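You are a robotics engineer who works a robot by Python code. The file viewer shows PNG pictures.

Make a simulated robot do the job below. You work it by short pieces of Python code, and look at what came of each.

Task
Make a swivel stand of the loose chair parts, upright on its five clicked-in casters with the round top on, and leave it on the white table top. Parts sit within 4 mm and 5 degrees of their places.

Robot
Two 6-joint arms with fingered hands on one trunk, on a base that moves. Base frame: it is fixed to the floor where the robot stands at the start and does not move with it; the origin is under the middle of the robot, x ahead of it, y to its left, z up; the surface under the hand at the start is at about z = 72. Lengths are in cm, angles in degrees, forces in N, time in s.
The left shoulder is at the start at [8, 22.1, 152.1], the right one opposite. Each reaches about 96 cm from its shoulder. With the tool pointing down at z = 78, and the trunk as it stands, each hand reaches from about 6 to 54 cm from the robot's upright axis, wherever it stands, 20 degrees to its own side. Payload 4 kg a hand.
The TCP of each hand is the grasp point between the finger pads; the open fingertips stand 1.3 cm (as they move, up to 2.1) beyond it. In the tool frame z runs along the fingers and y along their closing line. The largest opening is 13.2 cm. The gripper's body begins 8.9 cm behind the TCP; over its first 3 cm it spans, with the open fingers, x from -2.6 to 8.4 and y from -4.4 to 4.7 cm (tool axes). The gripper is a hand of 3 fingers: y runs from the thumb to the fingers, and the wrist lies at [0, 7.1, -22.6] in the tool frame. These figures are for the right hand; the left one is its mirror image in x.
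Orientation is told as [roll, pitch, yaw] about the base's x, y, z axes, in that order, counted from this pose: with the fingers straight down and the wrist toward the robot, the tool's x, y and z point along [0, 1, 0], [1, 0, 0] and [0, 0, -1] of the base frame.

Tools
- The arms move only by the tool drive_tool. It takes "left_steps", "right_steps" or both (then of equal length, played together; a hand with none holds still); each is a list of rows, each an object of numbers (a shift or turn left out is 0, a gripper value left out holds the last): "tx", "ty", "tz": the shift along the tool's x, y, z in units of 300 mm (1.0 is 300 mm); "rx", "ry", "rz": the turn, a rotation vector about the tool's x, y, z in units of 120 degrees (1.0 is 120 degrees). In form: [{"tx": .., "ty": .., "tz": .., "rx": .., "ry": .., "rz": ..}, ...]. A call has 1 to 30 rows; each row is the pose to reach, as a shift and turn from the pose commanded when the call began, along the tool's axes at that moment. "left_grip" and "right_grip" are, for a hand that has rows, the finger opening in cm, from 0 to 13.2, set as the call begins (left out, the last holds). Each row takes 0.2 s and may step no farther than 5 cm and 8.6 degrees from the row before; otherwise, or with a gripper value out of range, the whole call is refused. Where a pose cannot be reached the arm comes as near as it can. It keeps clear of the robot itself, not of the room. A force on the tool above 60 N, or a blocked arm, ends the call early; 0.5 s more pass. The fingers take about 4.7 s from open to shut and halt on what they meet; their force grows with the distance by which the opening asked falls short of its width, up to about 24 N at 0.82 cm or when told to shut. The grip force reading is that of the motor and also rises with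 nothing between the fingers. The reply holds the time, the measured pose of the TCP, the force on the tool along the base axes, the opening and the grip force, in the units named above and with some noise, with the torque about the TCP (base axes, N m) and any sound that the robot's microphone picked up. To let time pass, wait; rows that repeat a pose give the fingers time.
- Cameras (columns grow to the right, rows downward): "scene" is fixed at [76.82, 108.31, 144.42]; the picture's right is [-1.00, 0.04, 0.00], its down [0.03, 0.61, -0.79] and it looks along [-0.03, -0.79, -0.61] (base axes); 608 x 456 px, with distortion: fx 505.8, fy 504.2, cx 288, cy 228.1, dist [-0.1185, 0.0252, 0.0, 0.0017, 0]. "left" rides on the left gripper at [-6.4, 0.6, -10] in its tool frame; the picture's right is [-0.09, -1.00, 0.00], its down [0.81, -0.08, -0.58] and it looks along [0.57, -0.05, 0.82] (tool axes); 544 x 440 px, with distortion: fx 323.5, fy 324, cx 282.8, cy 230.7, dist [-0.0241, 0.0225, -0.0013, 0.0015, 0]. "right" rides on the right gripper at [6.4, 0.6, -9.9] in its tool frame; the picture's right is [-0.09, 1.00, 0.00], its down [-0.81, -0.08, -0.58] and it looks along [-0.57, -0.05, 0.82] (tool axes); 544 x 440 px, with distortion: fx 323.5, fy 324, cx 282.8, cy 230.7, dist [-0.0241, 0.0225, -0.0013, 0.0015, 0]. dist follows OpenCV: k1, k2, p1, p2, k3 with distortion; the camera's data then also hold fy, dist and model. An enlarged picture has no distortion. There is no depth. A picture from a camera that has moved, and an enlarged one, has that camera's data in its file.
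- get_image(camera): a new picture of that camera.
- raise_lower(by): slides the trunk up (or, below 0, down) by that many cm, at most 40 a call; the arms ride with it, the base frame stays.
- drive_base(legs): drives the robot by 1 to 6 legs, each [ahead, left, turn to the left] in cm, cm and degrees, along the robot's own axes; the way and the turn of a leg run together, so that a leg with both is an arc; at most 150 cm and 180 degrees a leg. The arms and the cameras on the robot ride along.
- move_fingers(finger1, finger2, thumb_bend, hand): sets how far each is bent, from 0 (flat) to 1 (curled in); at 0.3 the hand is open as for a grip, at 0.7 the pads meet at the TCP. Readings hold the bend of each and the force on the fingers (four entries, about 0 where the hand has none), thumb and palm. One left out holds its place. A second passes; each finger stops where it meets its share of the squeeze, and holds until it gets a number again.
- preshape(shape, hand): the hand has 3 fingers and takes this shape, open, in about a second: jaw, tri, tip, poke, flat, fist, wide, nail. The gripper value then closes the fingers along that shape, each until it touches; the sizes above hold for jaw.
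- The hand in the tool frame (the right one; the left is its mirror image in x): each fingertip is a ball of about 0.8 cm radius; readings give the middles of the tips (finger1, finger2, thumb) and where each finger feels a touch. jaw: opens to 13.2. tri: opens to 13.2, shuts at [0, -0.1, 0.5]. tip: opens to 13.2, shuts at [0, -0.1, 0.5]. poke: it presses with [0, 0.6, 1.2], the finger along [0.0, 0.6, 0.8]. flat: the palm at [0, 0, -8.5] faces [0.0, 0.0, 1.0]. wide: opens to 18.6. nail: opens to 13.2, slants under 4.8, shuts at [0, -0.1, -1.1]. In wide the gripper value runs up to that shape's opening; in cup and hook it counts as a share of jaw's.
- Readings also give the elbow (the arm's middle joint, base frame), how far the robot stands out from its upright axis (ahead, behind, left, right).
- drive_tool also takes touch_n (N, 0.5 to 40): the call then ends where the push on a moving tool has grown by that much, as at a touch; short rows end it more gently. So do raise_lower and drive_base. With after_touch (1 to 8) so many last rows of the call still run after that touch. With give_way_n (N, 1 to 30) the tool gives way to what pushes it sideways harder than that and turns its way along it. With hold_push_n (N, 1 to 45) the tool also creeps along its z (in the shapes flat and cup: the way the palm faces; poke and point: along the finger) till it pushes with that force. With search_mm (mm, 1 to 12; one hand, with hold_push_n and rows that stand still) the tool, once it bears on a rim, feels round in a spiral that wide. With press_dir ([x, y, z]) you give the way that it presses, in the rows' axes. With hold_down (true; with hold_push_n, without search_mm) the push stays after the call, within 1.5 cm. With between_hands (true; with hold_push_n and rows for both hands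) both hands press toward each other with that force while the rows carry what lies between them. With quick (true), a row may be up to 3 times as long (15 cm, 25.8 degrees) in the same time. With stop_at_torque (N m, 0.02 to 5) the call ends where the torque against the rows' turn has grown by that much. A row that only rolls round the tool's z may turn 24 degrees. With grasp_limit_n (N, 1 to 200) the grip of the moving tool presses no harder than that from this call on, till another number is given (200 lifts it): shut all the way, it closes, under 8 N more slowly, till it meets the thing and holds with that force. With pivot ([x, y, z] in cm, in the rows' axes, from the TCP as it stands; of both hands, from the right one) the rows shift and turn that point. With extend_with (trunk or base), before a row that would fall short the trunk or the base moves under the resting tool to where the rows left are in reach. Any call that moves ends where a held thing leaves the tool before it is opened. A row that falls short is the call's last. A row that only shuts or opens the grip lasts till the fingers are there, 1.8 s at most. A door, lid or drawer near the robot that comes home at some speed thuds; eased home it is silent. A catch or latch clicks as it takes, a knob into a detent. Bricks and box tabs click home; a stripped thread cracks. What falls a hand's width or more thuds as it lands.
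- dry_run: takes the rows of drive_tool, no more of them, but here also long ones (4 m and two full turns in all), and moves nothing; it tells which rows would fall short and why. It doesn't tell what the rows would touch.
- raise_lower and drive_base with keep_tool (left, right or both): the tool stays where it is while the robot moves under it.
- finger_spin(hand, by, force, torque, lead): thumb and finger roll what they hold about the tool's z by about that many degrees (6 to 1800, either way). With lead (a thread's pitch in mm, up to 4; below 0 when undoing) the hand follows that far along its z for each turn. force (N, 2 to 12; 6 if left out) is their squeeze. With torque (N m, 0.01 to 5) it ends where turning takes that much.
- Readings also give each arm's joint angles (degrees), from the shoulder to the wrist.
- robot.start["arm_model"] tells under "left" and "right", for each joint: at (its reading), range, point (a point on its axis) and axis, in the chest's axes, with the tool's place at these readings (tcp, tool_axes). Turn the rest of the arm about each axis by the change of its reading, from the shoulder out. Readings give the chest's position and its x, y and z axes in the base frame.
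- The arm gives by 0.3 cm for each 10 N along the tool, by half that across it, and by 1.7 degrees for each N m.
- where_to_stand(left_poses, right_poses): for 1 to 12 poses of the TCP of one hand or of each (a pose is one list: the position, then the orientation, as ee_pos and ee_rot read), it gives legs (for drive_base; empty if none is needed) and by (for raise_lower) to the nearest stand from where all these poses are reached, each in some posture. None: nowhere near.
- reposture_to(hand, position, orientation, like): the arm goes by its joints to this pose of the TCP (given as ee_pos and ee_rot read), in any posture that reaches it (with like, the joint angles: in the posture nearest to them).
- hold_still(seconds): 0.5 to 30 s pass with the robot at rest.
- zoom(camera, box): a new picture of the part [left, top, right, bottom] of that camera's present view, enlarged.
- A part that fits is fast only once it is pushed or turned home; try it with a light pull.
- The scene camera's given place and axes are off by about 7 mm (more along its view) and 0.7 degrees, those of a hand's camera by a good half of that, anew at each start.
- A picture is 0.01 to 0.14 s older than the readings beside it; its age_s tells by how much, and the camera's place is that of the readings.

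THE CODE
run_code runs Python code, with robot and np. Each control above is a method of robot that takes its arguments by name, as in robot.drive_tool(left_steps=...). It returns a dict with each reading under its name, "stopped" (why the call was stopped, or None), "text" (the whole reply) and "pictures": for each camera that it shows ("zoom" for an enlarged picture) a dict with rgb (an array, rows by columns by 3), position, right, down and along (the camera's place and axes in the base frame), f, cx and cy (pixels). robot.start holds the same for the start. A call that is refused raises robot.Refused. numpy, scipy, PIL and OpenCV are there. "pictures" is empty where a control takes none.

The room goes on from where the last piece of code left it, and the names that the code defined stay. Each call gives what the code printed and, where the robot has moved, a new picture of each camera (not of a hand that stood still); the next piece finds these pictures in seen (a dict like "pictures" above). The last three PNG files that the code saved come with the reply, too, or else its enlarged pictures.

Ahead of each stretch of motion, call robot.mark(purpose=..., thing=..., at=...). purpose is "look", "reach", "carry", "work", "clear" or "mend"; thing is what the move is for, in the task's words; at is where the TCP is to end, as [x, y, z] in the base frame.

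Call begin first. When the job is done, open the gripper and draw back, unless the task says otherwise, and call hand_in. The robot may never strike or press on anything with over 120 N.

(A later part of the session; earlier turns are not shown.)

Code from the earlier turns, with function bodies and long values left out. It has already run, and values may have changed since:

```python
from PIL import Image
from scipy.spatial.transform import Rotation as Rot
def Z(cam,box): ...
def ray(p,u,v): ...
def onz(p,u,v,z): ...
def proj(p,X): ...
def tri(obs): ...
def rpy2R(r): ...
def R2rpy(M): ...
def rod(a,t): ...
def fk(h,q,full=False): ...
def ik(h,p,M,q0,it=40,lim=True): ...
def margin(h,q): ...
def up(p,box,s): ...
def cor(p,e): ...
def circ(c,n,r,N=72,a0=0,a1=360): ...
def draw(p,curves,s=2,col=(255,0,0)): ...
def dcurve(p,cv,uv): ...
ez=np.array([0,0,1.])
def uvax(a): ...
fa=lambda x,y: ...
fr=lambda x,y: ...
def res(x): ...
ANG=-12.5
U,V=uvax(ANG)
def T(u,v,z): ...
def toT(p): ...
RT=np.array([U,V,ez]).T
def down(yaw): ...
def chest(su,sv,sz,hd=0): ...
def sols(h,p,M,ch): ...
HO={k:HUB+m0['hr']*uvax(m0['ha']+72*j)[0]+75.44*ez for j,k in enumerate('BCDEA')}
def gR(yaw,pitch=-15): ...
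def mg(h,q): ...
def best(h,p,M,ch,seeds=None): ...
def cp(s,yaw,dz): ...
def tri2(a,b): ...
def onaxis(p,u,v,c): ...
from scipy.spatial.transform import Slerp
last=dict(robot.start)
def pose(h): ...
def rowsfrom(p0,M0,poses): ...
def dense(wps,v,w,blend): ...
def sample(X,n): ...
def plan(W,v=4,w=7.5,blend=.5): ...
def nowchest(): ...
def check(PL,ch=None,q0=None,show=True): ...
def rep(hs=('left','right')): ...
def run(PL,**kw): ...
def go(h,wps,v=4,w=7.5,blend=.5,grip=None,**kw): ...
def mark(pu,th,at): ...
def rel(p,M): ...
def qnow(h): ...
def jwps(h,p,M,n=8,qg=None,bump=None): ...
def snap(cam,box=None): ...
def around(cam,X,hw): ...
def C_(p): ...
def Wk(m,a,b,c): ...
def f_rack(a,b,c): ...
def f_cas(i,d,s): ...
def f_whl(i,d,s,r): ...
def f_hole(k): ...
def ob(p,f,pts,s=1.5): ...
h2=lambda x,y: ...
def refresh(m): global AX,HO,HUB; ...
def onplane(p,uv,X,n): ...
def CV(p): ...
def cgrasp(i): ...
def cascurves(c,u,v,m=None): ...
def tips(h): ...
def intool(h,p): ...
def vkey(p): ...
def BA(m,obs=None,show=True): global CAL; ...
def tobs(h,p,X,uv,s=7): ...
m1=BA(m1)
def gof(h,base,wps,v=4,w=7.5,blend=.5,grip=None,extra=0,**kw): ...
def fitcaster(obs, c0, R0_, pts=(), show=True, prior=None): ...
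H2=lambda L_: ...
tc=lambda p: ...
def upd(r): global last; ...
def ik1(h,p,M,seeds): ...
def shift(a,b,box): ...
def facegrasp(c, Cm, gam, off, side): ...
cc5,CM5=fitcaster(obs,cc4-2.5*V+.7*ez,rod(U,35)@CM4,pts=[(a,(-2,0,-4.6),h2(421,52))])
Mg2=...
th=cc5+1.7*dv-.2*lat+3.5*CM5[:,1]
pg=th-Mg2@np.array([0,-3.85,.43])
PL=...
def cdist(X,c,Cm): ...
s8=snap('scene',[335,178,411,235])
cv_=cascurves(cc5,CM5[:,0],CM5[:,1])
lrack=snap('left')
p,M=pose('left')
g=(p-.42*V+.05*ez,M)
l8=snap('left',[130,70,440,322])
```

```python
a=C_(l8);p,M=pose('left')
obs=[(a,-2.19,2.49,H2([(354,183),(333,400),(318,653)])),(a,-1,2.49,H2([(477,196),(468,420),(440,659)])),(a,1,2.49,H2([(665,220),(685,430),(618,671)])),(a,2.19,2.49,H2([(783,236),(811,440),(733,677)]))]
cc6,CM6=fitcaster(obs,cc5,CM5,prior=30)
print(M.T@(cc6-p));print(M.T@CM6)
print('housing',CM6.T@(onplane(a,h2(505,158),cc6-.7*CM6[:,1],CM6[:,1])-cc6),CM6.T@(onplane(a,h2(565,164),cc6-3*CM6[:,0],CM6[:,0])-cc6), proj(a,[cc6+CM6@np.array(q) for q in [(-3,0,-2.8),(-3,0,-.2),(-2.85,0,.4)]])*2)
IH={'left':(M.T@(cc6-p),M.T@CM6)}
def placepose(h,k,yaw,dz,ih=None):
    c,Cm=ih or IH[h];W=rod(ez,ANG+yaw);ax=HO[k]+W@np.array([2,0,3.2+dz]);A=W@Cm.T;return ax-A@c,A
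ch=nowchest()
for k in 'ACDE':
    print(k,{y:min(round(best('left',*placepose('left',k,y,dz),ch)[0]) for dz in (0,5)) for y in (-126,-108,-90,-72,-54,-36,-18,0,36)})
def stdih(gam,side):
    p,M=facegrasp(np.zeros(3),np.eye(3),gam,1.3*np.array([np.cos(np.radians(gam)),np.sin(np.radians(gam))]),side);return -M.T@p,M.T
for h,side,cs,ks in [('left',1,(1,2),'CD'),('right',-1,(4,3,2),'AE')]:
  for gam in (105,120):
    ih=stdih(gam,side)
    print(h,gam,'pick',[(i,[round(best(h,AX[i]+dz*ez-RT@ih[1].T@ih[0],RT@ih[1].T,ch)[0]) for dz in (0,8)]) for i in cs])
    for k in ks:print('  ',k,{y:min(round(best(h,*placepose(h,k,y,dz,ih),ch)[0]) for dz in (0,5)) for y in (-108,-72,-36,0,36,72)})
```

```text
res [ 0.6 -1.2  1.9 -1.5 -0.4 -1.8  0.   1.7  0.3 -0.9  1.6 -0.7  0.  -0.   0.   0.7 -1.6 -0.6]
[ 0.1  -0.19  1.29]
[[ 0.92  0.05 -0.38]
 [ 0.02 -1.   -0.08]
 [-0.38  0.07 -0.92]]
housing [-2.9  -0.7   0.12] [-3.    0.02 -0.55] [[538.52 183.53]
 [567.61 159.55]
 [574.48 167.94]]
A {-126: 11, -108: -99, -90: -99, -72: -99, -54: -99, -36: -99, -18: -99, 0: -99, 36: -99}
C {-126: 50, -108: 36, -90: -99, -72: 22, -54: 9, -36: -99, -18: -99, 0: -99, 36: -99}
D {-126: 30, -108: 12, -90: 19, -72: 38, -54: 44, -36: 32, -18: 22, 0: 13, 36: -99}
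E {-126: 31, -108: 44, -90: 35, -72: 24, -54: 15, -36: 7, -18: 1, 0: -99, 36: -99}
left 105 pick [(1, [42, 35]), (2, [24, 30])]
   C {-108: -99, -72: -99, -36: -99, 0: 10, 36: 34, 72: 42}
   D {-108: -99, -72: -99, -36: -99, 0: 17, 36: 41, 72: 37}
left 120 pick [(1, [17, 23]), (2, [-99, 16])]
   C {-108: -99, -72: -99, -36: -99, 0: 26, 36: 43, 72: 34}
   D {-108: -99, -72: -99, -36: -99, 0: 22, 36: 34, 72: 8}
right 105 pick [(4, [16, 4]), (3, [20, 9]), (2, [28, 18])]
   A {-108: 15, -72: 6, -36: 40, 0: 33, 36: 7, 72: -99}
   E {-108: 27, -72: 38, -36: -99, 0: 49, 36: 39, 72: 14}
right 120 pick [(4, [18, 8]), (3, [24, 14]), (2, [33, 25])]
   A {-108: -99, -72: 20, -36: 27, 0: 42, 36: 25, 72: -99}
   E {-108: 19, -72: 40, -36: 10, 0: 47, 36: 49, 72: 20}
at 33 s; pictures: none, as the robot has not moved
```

```python
p,M=pose('left')
for yaw in (-72,-80):
    g=placepose('left','C',yaw,4.0);sl=Slerp([0,1],Rot.from_matrix([M,g[1]]))
    PL=plan({'left':[(p+3.2*ez+2.4*V,M),(p+9*ez+9*V+2*U,sl(.12).as_matrix()),(g[0]+4.5*ez-5*V-2*U,sl(.97).as_matrix()),g]},v=3.5,w=6);qs=check(PL)
    print(robot.dry_run(left_steps=rowsfrom(p,M,PL['left']))['text'])
print(qs['left'].round())
print({y:min(round(best('right',*placepose('right','D',y,dz,stdih(120,-1)),ch)[0]) for dz in (0,5)) for y in (-108,-72,-36,0,36,72)})
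for gam in (120,135):print({y:min(round(best('left',*placepose('left','B',y,dz,stdih(gam,1)),(ch[0]-15*ez,ch[1]))[0]) for dz in (0,5)) for y in (0,36,72)})
```

```text
left 21 rows err 0.0 margin 22 maxstep 7.0 end [   4.   15.   60.  -44.  -42. -148.]
every row is in reach
left fingertips at the last pose, as now bent (base frame): [[82.2, 58.7, 83.2], [82.4, 56.5, 82.3], [88.5, 58.2, 83.5]]
left 22 rows err 0.0 margin 12 maxstep 7.0 end [   5.   12.   65.  -37.  -37. -160.]
every row is in reach
left fingertips at the last pose, as now bent (base frame): [[82.0, 59.1, 83.2], [81.9, 56.9, 82.3], [88.2, 57.8, 83.5]]
[[ -34.    1.   69.   13.  -63.  -66.]
 [ -32.   -2.   76.   12.  -68.  -68.]
 [ -29.   -3.   83.   10.  -75.  -72.]
 [ -26.   -4.   88.    7.  -81.  -77.]
 [ -23.   -3.   91.    4.  -85.  -83.]
 [ -21.   -2.   91.    0.  -86.  -90.]
 [ -19.   -1.   90.   -3.  -87.  -96.]
 [ -18.    1.   90.   -7.  -87. -102.]
 [ -16.    2.   89.  -10.  -86. -108.]
 [ -15.    3.   88.  -14.  -85. -114.]
 [ -13.    4.   87.  -17.  -83. -119.]
 [ -12.    5.   87.  -20.  -81. -125.]
 [ -11.    5.   86.  -23.  -78. -130.]
 [  -9.    6.   85.  -25.  -74. -135.]
 [  -8.    6.   84.  -27.  -70. -140.]
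 [  -6.    6.   83.  -29.  -66. -144.]
 [  -5.    7.   82.  -31.  -61. -149.]
 [  -3.    7.   81.  -33.  -56. -154.]
 [  -1.    7.   79.  -34.  -51. -158.]
 [   2.    9.   74.  -35.  -45. -160.]
 [   4.   11.   68.  -36.  -39. -160.]
 [   5.   12.   65.  -37.  -37. -160.]]
{-108: -99, -72: -99, -36: -99, 0: -99, 36: 29, 72: 2}
{0: 41, 36: 48, 72: -99}
{0: 48, 36: 50, 72: -99}
at 33 s; pictures: scene
```

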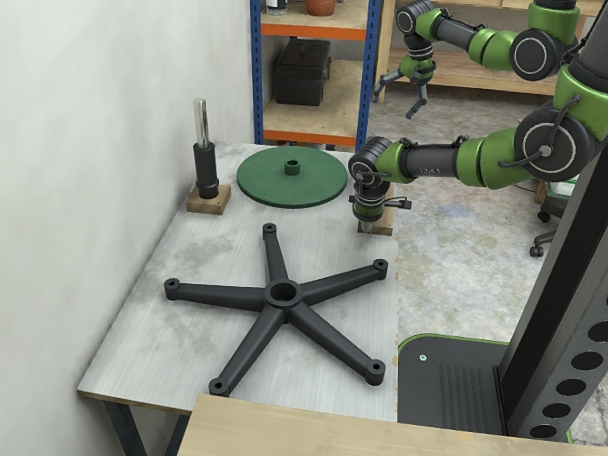

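```python
def holdpose(h,ax,yaw):
    c,Cm=IH[h];A=rod(ez,ANG+yaw)@Cm.T;return ax-A@c,A
mark('carry','caster',placepose('left','C',-72,0)[0])
go('left',[(p+3.2*ez+2.6*V,M),holdpose('left',T(54,44,85.5),-15)],v=2.8,w=6,grasp_limit_n=16)
def inhand(h):
    p,M=pose(h);return p+M@IH[h][0],M@IH[h][1]
c,Cm=inhand('left');cv_=cascurves(c,Cm[:,0],Cm[:,1])
l9=snap('left',[130,70,440,322]);s9=around('scene',c-1.3*ez,38);print(last['left_fingertips'],last.get('left_touch'))
Image.fromarray(np.hstack([draw(C_(l9),cv_),draw(C_(s9),cv_)[:884,:1000]])).save('o.png')
```

```text
left T [54.13 43.74 86.68] rot [-22.5, 4.3, -116.5] F [0.0, -0.5, -1.4] tq [0.01, -0.01, -0.01] w 4.61 15.8 ff [7.2, 7.3, 0.0, 0.0, 14.4, 0.1] q [ -34.2   19.2   58.7  -36.3 -111.4  -80.4]
t 36.3 stopped None chest [20.34, 34.96, 152.05] | ["left joints allow a turn about the tool's z of: [90.0, -10.0]"]
[[-1.19, 2.76, 0.48], [1.24, 2.89, 0.51], [0.03, -3.51, 0.34]] [[-1.12, 2.16, 0.49], [1.21, 2.26, 0.48], [0.0, -2.79, 0.33]]
at 36 s; pictures: scene, left
```

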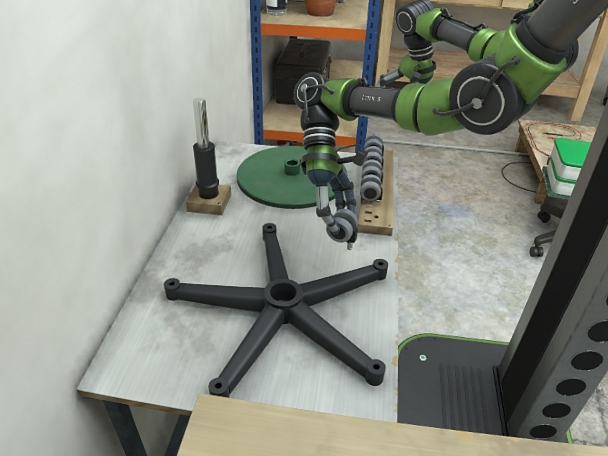

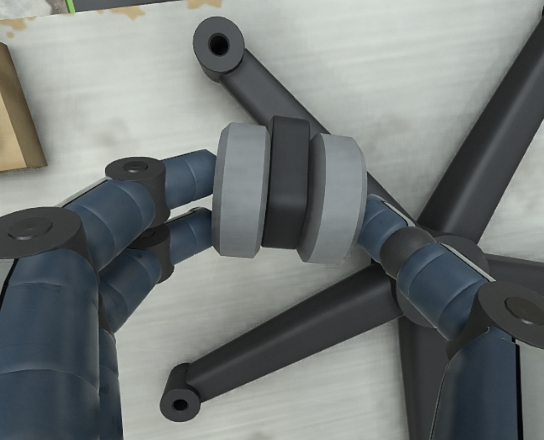

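View /workdir/runs/start0/o.png

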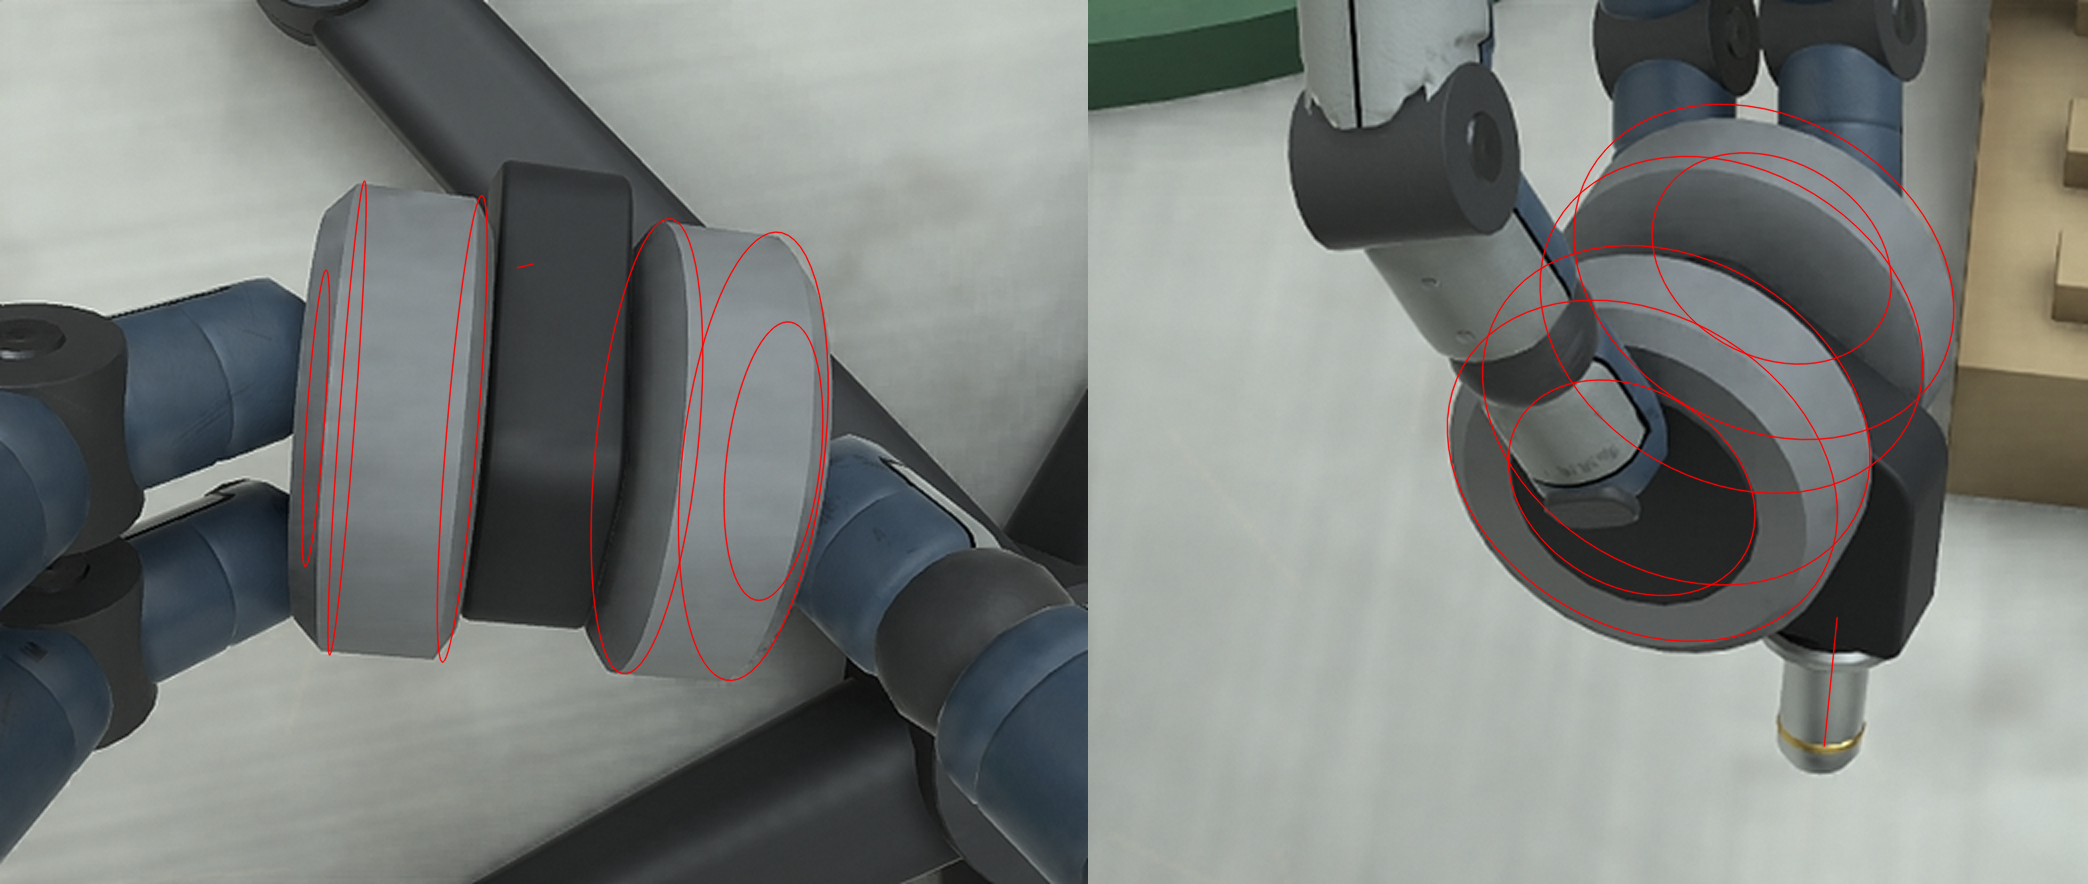

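```python
lE=around('left',HO['E'],40);lA=around('left',HO['A'],40)
Image.fromarray(np.hstack([draw(C_(lE),[HO['E'],circ(HO['E'],ez,.68),circ(HO['E'],ez,1.55)]),draw(C_(lA),[HO['A'],circ(HO['A'],ez,.68),circ(HO['A'],ez,1.55)])])).save('p.png')
```

```text
at 36 s; pictures: none, as the robot has not moved
```

View /workdir/runs/start0/p.png

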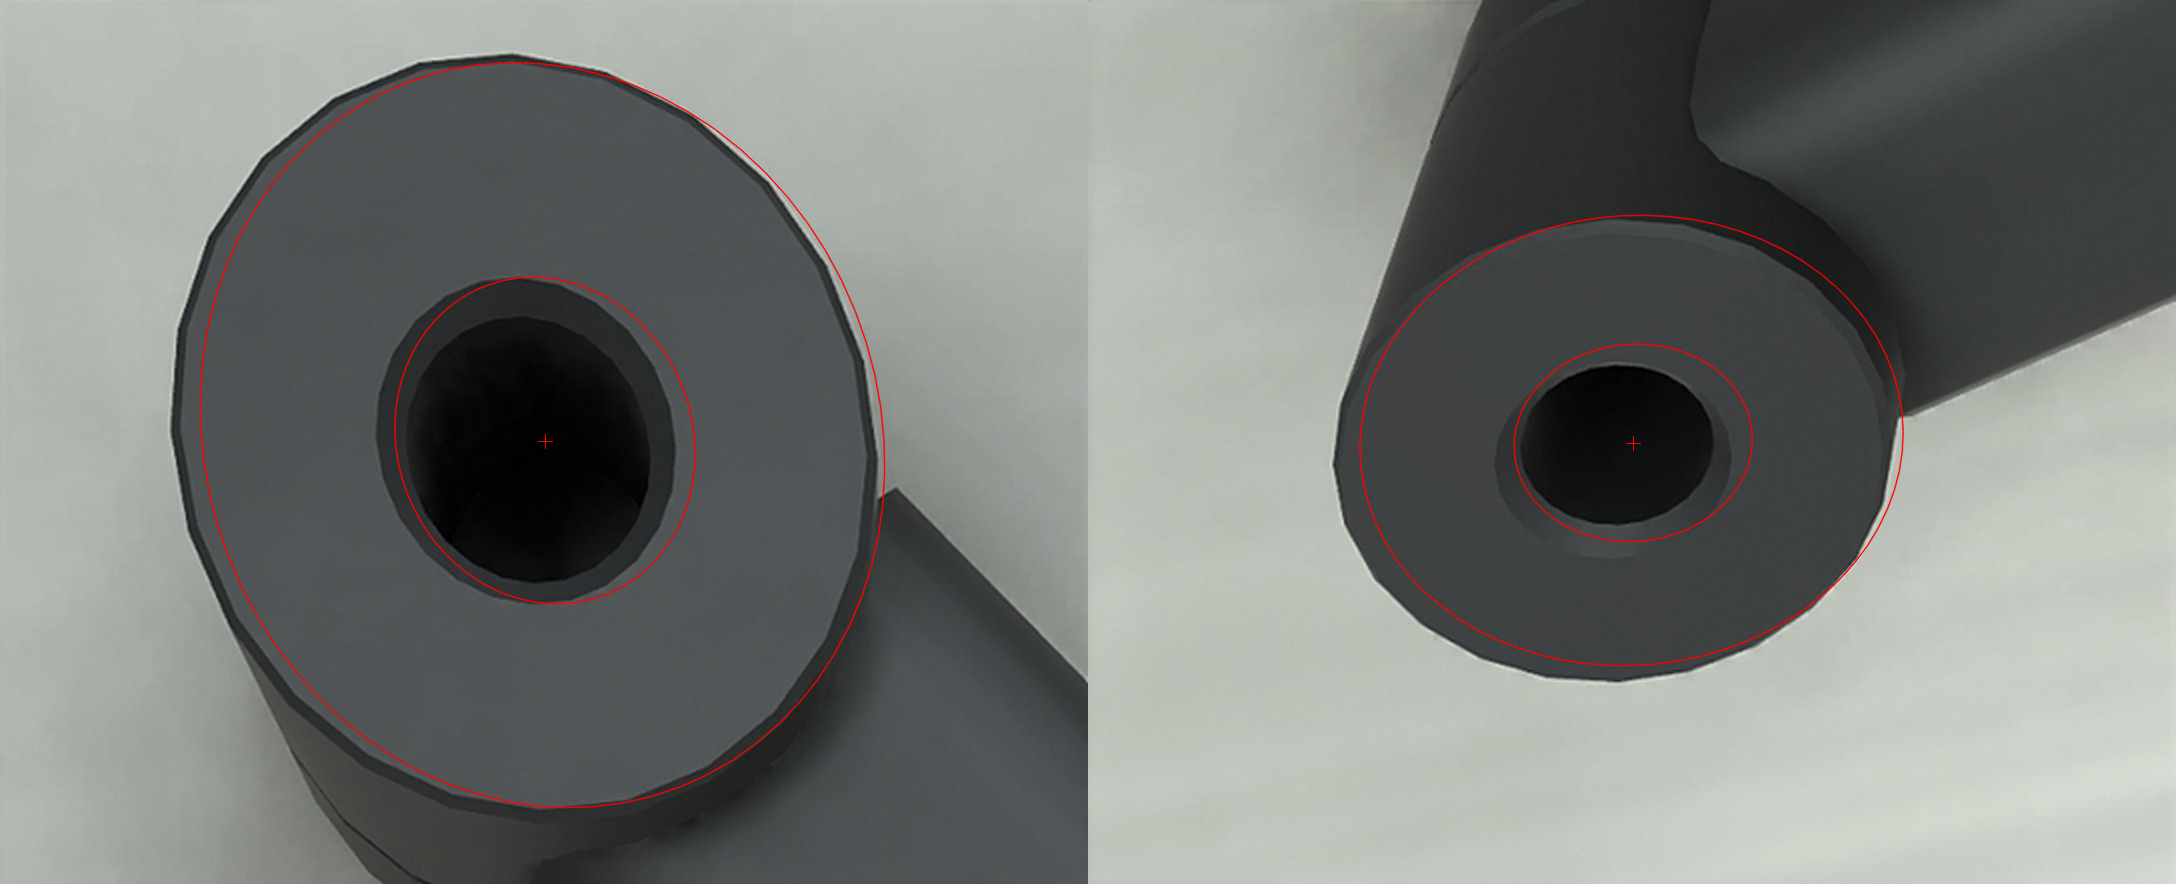

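```python
ob(lE,f_hole('E'),h2(526,441));ob(lA,f_hole('A'),h2(1613,460))
ob(lrack,f_rack(-1,1,1),(408.5,36),.8);ob(lrack,f_rack(-1,1,0),(443.5,38),.8)
m1=BA(m1);refresh(m1)
a,b=C_(l9),C_(s9);p,M=pose('left')
obsL=[(-2.19,2.49,H2([(357,184),(334,400),(319,653)])),(-1,2.49,H2([(478,197),(468,420),(439,660)])),(1,2.49,H2([(666,221),(685,430),(617,671)])),(2.19,2.49,H2([(784,238),(811,440),(732,678)]))]
obs=[(a,)+o for o in obsL]+[(b,2.55,1.57,H2([(1757,520),(1660,603),(1511,480)])),(b,2.19,2.49,H2([(1449,440),(1690,653)])),(b,1,2.49,H2([(1630,255),(1870,460)])),(b,-1,2.49,H2([(1700,170),(1921,370)])),(b,-2.19,2.49,H2([(1725,118),(1953,310)]))]
c,Cm=fitcaster(obs,c,Cm,pts=[(b,(-2,0,-4.65),h2(1822,724))])
IH['left']=(M.T@(c-p),M.T@Cm);print(IH['left'])
g=placepose('left','C',-72,3.0);sl=Slerp([0,1],Rot.from_matrix([M,g[1]]))
PL=plan({'left':[(g[0]+4*ez-4*V-2*U,sl(.97).as_matrix()),g]},v=3.5,w=6);check(PL);run(PL)
c,Cm=inhand('left');cv_=cascurves(c,Cm[:,0],Cm[:,1])+[circ(HO['C'],ez,1.6),circ(HO['C'],ez,.68),circ(c+Cm@[-2,0,-4.65],Cm[:,2],.58)]
s10=around('scene',c-3*ez,45)
Image.fromarray(draw(C_(s10),cv_)).save('o.png')
```

```text
{'ang': (-12.43, 0.09), 'rx': (47.74, 0.04), 'ry': (-0.23, 0.05), 'rh': (2.36, 0.04), 'rw': (3.96, 0.02), 'rl': (18.4, 0.04), 'cu': (1.88, 0.02), 'cz': (3.18, 0.03), 'pitch': (7.37, 0.02), 'r': (2.49, 0.01), 'a': (0.99, 0.01), 'b': (2.19, 0.01), 'w': (2.52, 0.01), 'rh2': (1.57, 0.01), 'hx': (73.86, 0.05), 'hy': (40.63, 0.05), 'ha': (-12.42, 0.09), 'hr': (22.4, 0.04), 'hz': (3.3, 0.05), 'hubz': (4.87, 0.07), 'tz': (72.04, 0.06)}
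[[ 0.18 -0.25 -0.36 -0.41  0.49 -0.02  0.18  0.15  0.21  0.07  0.09  0.08]
 [ 0.06  0.16  0.42  0.11  0.35 -0.2   0.03  0.04  0.05  0.08  0.08  0.09]
 [-0.13 -0.03 -0.86 -0.06 -0.03 -0.05  0.06  0.06  0.08  0.18  0.16  0.14]]
res [0.2 0.2 0.9 0.4 0.2 0.5 0.7 0.3 0.6 0.3 0.1 0.2 0.2 0.1 0.4 0.4 0.  0.  0.3 0.  0.4 1.  1.1 0.2 0.4 0.1 0.4 0.2 0.3 0.8 1.  0.7 0.2 0.9 0.5 0.6 0.3 1.5 1.1
 0.5 0.3 0.4 0.2 0.3 0.3 0.3 0.4 0.7 0.4 1.1 0.9 0.6 0.2 0.4 1.5 1.4 0.4 0.5 0.4 0.5 0.8 0.5 0.6 0.4 0.5 0.8 0.8]
view [0.04 0.07 0.07 0.08 0.05 0.1 ]
{'A': array([70.27, 34.36, 75.34]), 'B': array([85.71, 55.68, 75.34]), 'C': array([70.21, 76.96, 75.34]), 'D': array([45.18, 68.79, 75.34]), 'E': array([45.22, 42.46, 75.34])} [array([48.52, 24.85, 77.58]), array([48.53, 17.48, 77.58]), array([48.54, 10.11, 77.58]), array([48.55,  2.74, 77.58]), array([48.55, -4.63, 77.58])]
res [ 1.4 -1.4  3.5 -1.3 -0.8 -0.8 -0.1  0.9 -0.1 -0.5  0.9 -0.7  0.5 -2.  -0.9 -0.5  0.1 -0.4 -0.6 -1.2 -1.2 -0.5 -0.1 -0.  -0.4 -0.  -0.  -0.   0.  -0.   0. ]
(array([ 0.13, -0.15,  1.41]), array([[ 0.92,  0.03, -0.39],
       [ 0.01, -1.  , -0.06],
       [-0.39,  0.05, -0.92]]))
left 13 rows err 0.0 margin 5 maxstep 8.0 end [   4.   16.   57.  -45.  -41. -147.]
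left T [70.93 74.58 82.85] rot [-22.8, 3.9, -173.6] F [-0.6, 0.5, -1.8] tq [0.0, -0.01, 0.0] w 4.62 16.3 ff [8.1, 7.3, 0.1, 0.0, 15.2, 0.0] q [   3.6   16.3   56.3  -45.9  -40.7 -145.3]
t 40.3 stopped None chest [20.4, 35.01, 152.06] | ["left joints allow a turn about the tool's z of: [10.0, -60.0]"]
at 40 s; pictures: scene, left, o.png
```

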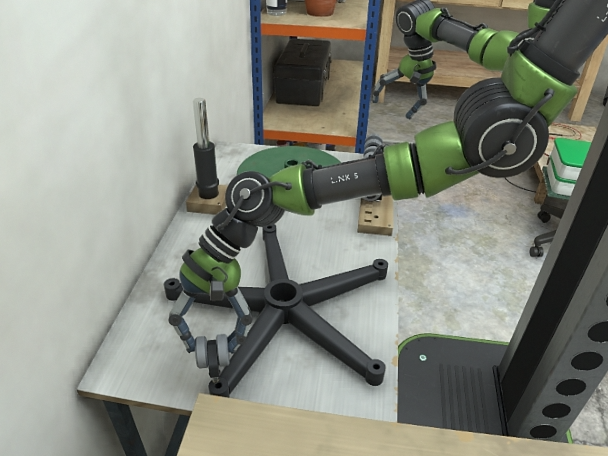

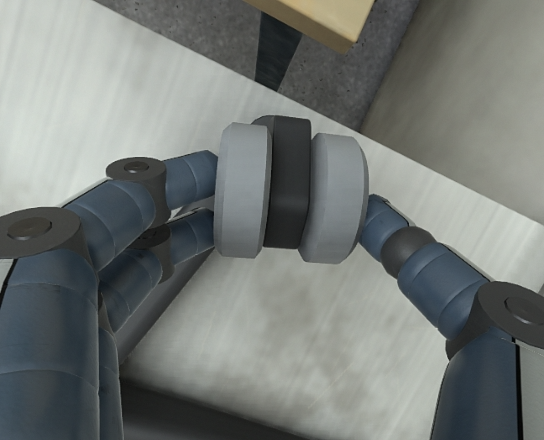

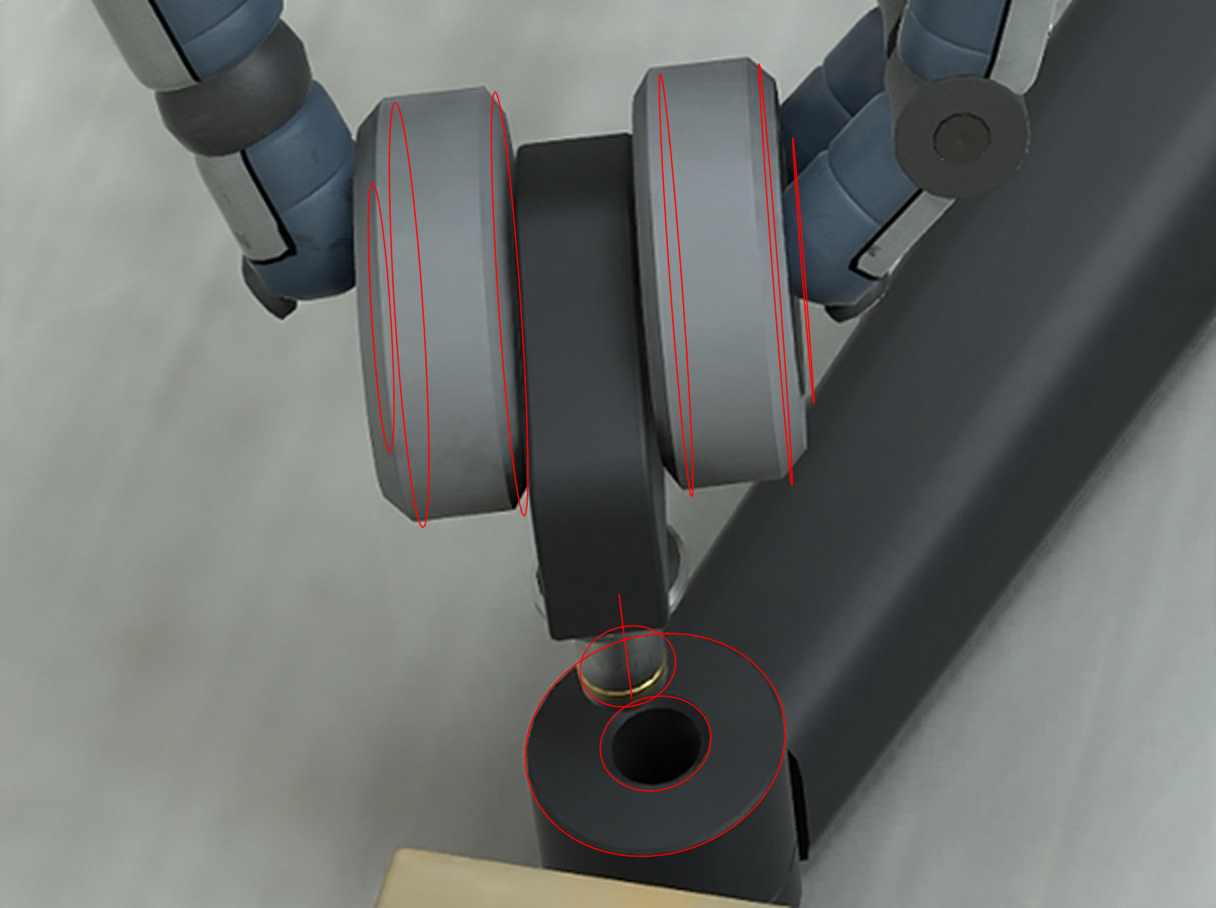

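```python
def stemoff(h,k):
    c,Cm=inhand(h);return toT(c+Cm@[-2,0,-5.2]-HO[k]),toT(Cm[:,2])
print(stemoff('left','C'))
corr=-.08*U+.07*V
g1=placepose('left','C',-72,2.5);g2=placepose('left','C',-72,0.0)
mark('work','caster',g2[0])
go('left',[(g1[0]+corr,g1[1]),(g2[0]+corr,g2[1])],v=.35,blend=.3,touch_n=5,grasp_limit_n=200);print(stemoff('left','C'))
def viewins(h,k,name='o.png'):
    c,Cm=inhand(h);cv_=cascurves(c,Cm[:,0],Cm[:,1])+[circ(HO[k],ez,1.6),circ(c+Cm@[-2,0,-4.65],Cm[:,2],.58)]
    s=around('scene',c-2.5*ez,42);l=snap(h,[130,70,440,322])
    Image.fromarray(np.hstack([draw(C_(l),cv_)[:,150:950],draw(C_(s),cv_)[:884,150:1050]])).save(name);return l,s
_=viewins('left','C')
```

```text
(array([ 0.23, -0.01,  0.97]), array([-0.01,  0.  ,  1.  ]))
left T [70.62 74.69 80.03] rot [-23.0, 3.2, -174.1] F [0.1, 0.7, 0.4] tq [-0.03, -0.01, 0.01] w 4.53 24.3 ff [11.2, 11.2, 0.0, 0.0, 22.7, 0.0] q [   3.8   18.9   47.2  -51.1  -36.4 -138.8]
t 42.9 stopped None chest [20.4, 35.02, 152.06] | ["left joints allow a turn about the tool's z of: [10.0, -40.0]"]
(array([-0.14,  0.1 , -1.85]), array([0., 0., 1.]))
at 43 s; pictures: scene, left, o.png
```

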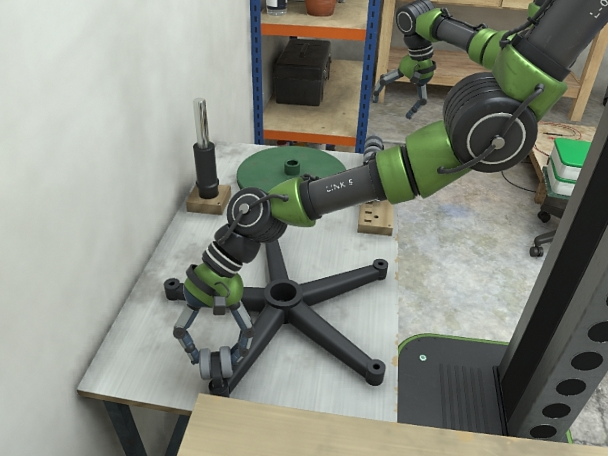

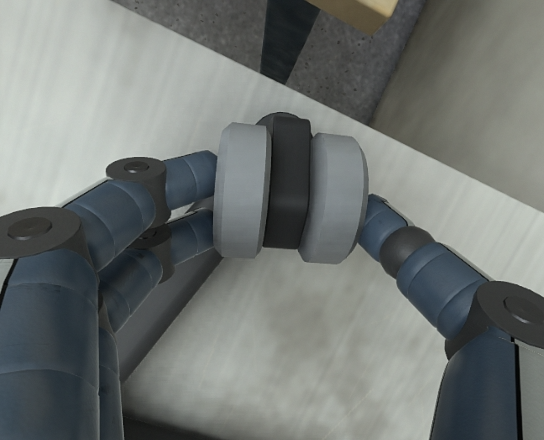

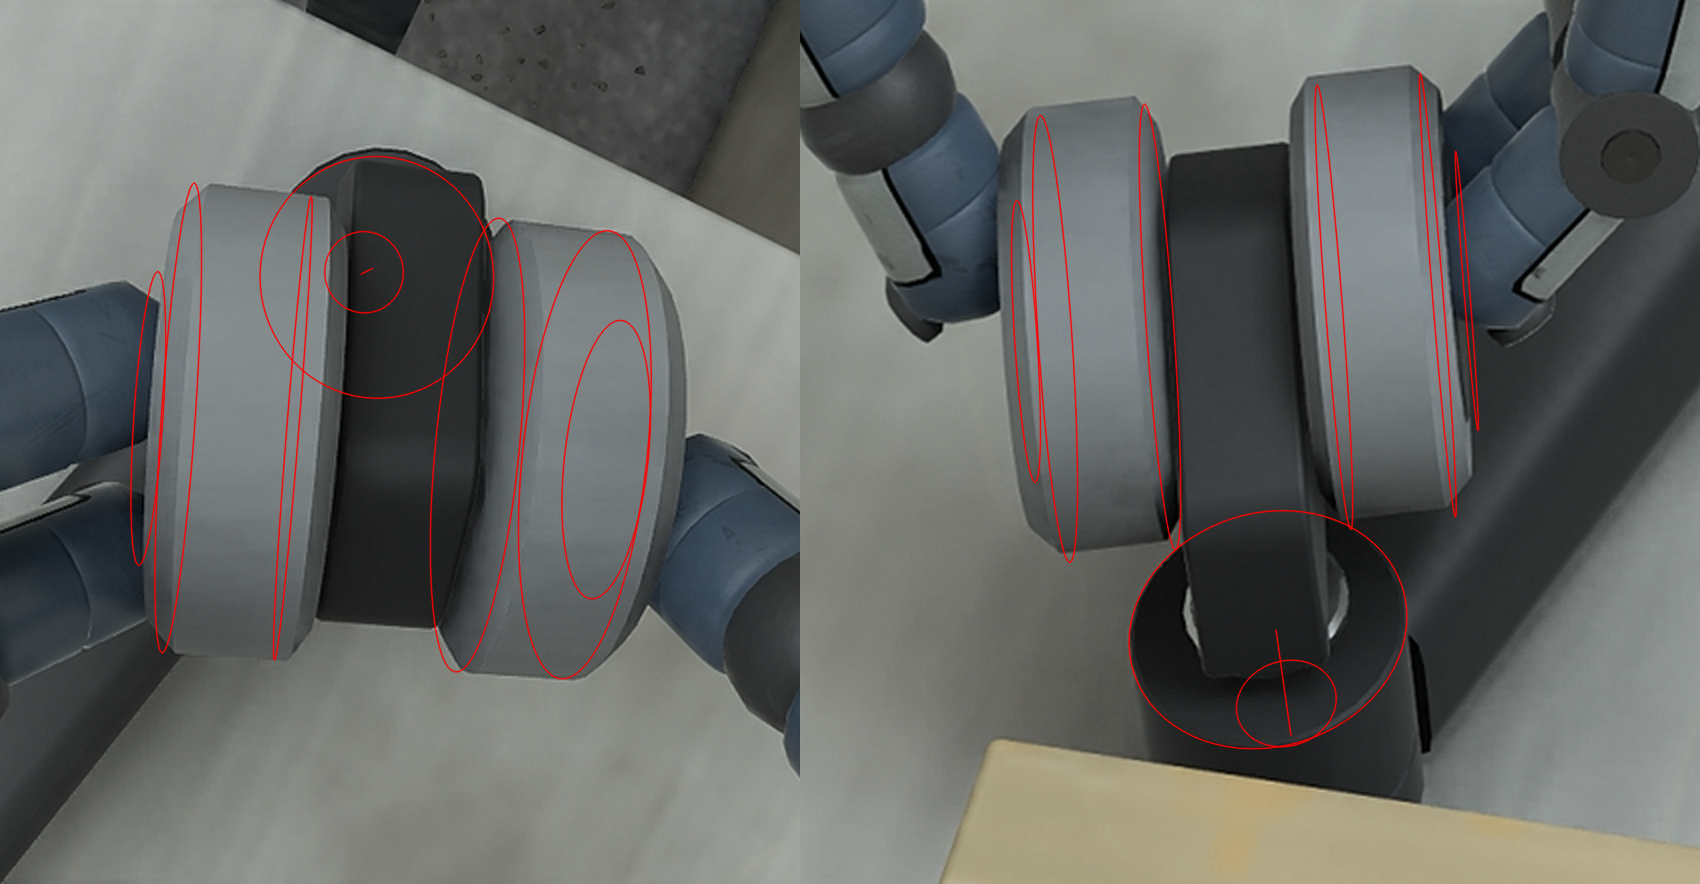

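```python
def press(h,F,n=7,**kw):
    p,M=pose(h);r=upd(robot.drive_tool(**{h+'_steps':[{}]*n},hold_push_n=F,press_dir=[float(x) for x in M.T@-ez],**kw));rep(h);return r
press('left',25);print(stemoff('left','C'),last['left_fingertips'],last.get('left_touch'))
_=viewins('left','C')
```

```text
left T [70.77 74.65 79.53] rot [-24.0, 3.3, -174.4] F [-2.9, 3.2, 22.2] tq [0.2, 0.08, -0.05] w 4.63 24.0 ff [15.6, 13.4, 0.0, 0.1, 25.5, 0.1] q [   3.5   21.2   41.9  -55.2  -35.2 -134.7]
t 44.4 stopped None chest [20.13, 34.96, 152.02] | ["left joints allow a turn about the tool's z of: [10.0, -20.0]", 'heard: snap']
(array([-0.  ,  0.18, -2.31]), array([ 0.01, -0.01,  1.  ])) [[-1.18, 2.8, 0.42], [1.2, 2.91, 0.53], [0.04, -3.18, 0.35]] [[-1.13, 2.28, 0.39], [1.23, 2.41, 0.48], [0.0, -2.72, 0.31]]
at 45 s; pictures: scene, left, o.png
```

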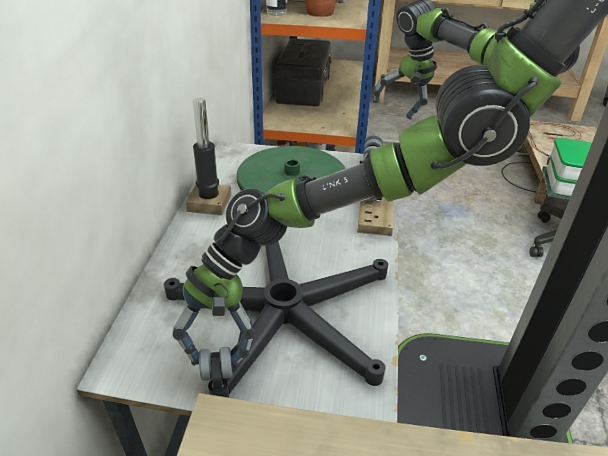

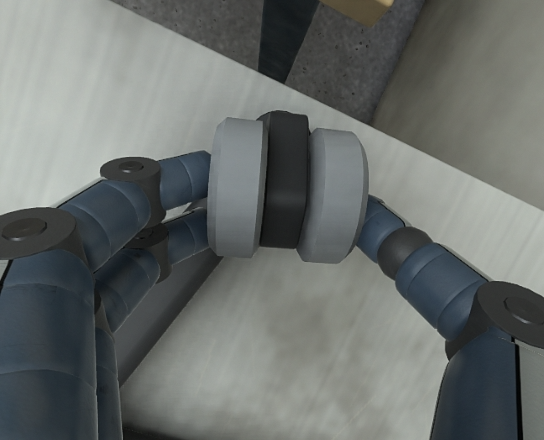

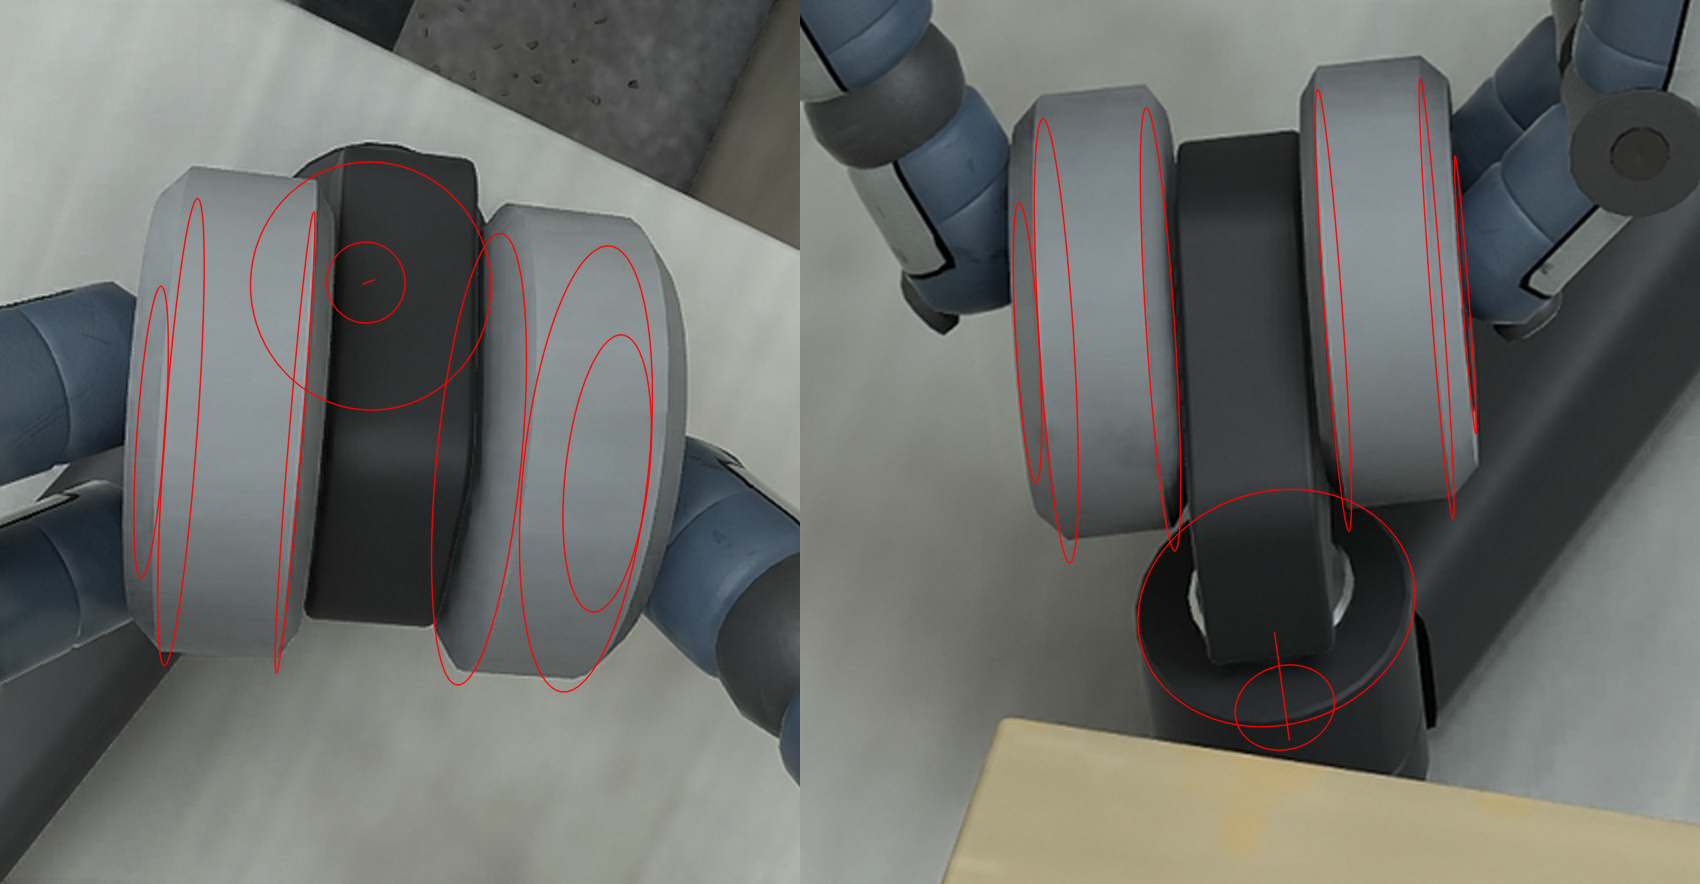

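```python
def relmove(h,ds,extra=0,**kw):
    p,M=pose(h);ps=[(p+np.array(d),M) for d in ds];return run({h:ps+[ps[-1]]*extra},**kw)
relmove('left',[.4*ez,.8*ez,1.15*ez],extra=2);print(stemoff('left','C'))
_=viewins('left','C')
```

```text
left T [70.67 74.68 79.69] rot [-23.4, 3.1, -174.1] F [1.7, -0.9, -2.3] tq [0.01, 0.03, 0.02] w 4.58 24.3 ff [11.4, 11.4, 0.0, 0.0, 24.9, 0.1] q [   3.8   19.4   45.7  -52.1  -36.1 -137.8]
t 45.9 stopped None chest [20.42, 35.11, 152.04] | ["left joints allow a turn about the tool's z of: [10.0, -30.0]"]
(array([-0.11,  0.13, -2.17]), array([ 0.01, -0.  ,  1.  ]))
at 46 s; pictures: scene, o.png
```

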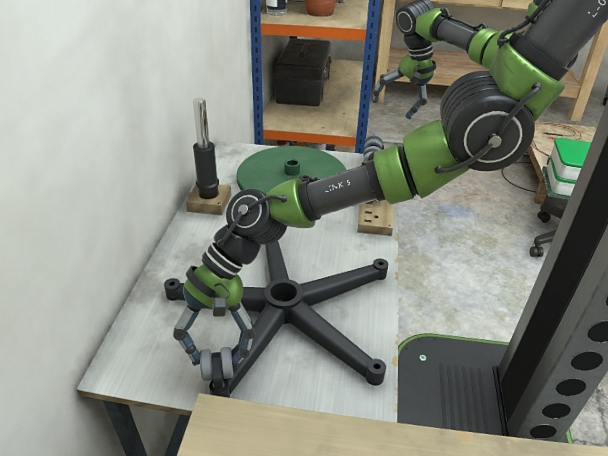

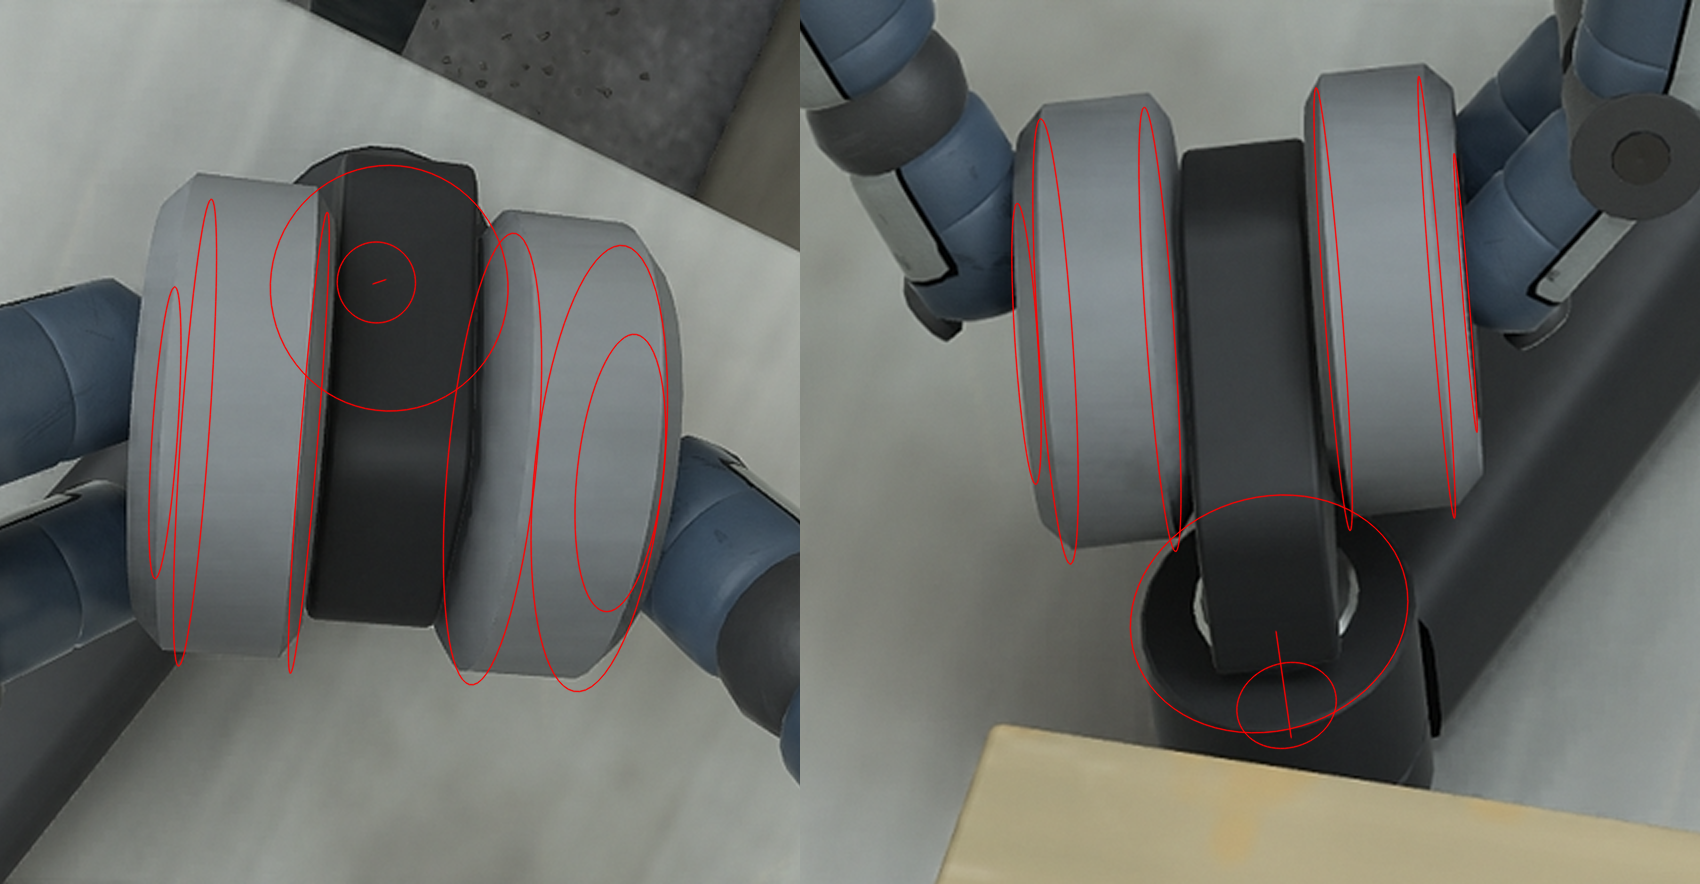

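```python
relmove('left',[.25*ez+.05*U,.5*ez+.08*U],extra=2);print(stemoff('left','C'))
_=viewins('left','C')
```

```text
left T [70.52 74.69 80.05] rot [-23.4, 2.9, -174.0] F [-1.1, -0.3, -5.8] tq [-0.03, 0.02, 0.06] w 4.58 24.0 ff [11.0, 12.5, 0.0, 0.0, 22.7, 0.1] q [   3.8   18.9   47.2  -50.9  -36.8 -139.2]
t 46.8 stopped None chest [20.43, 35.1, 152.04] | ["left joints allow a turn about the tool's z of: [10.0, -40.0]"]
(array([-0.29,  0.14, -1.81]), array([ 0.01, -0.  ,  1.  ]))
at 47 s; pictures: scene, left, o.png
```

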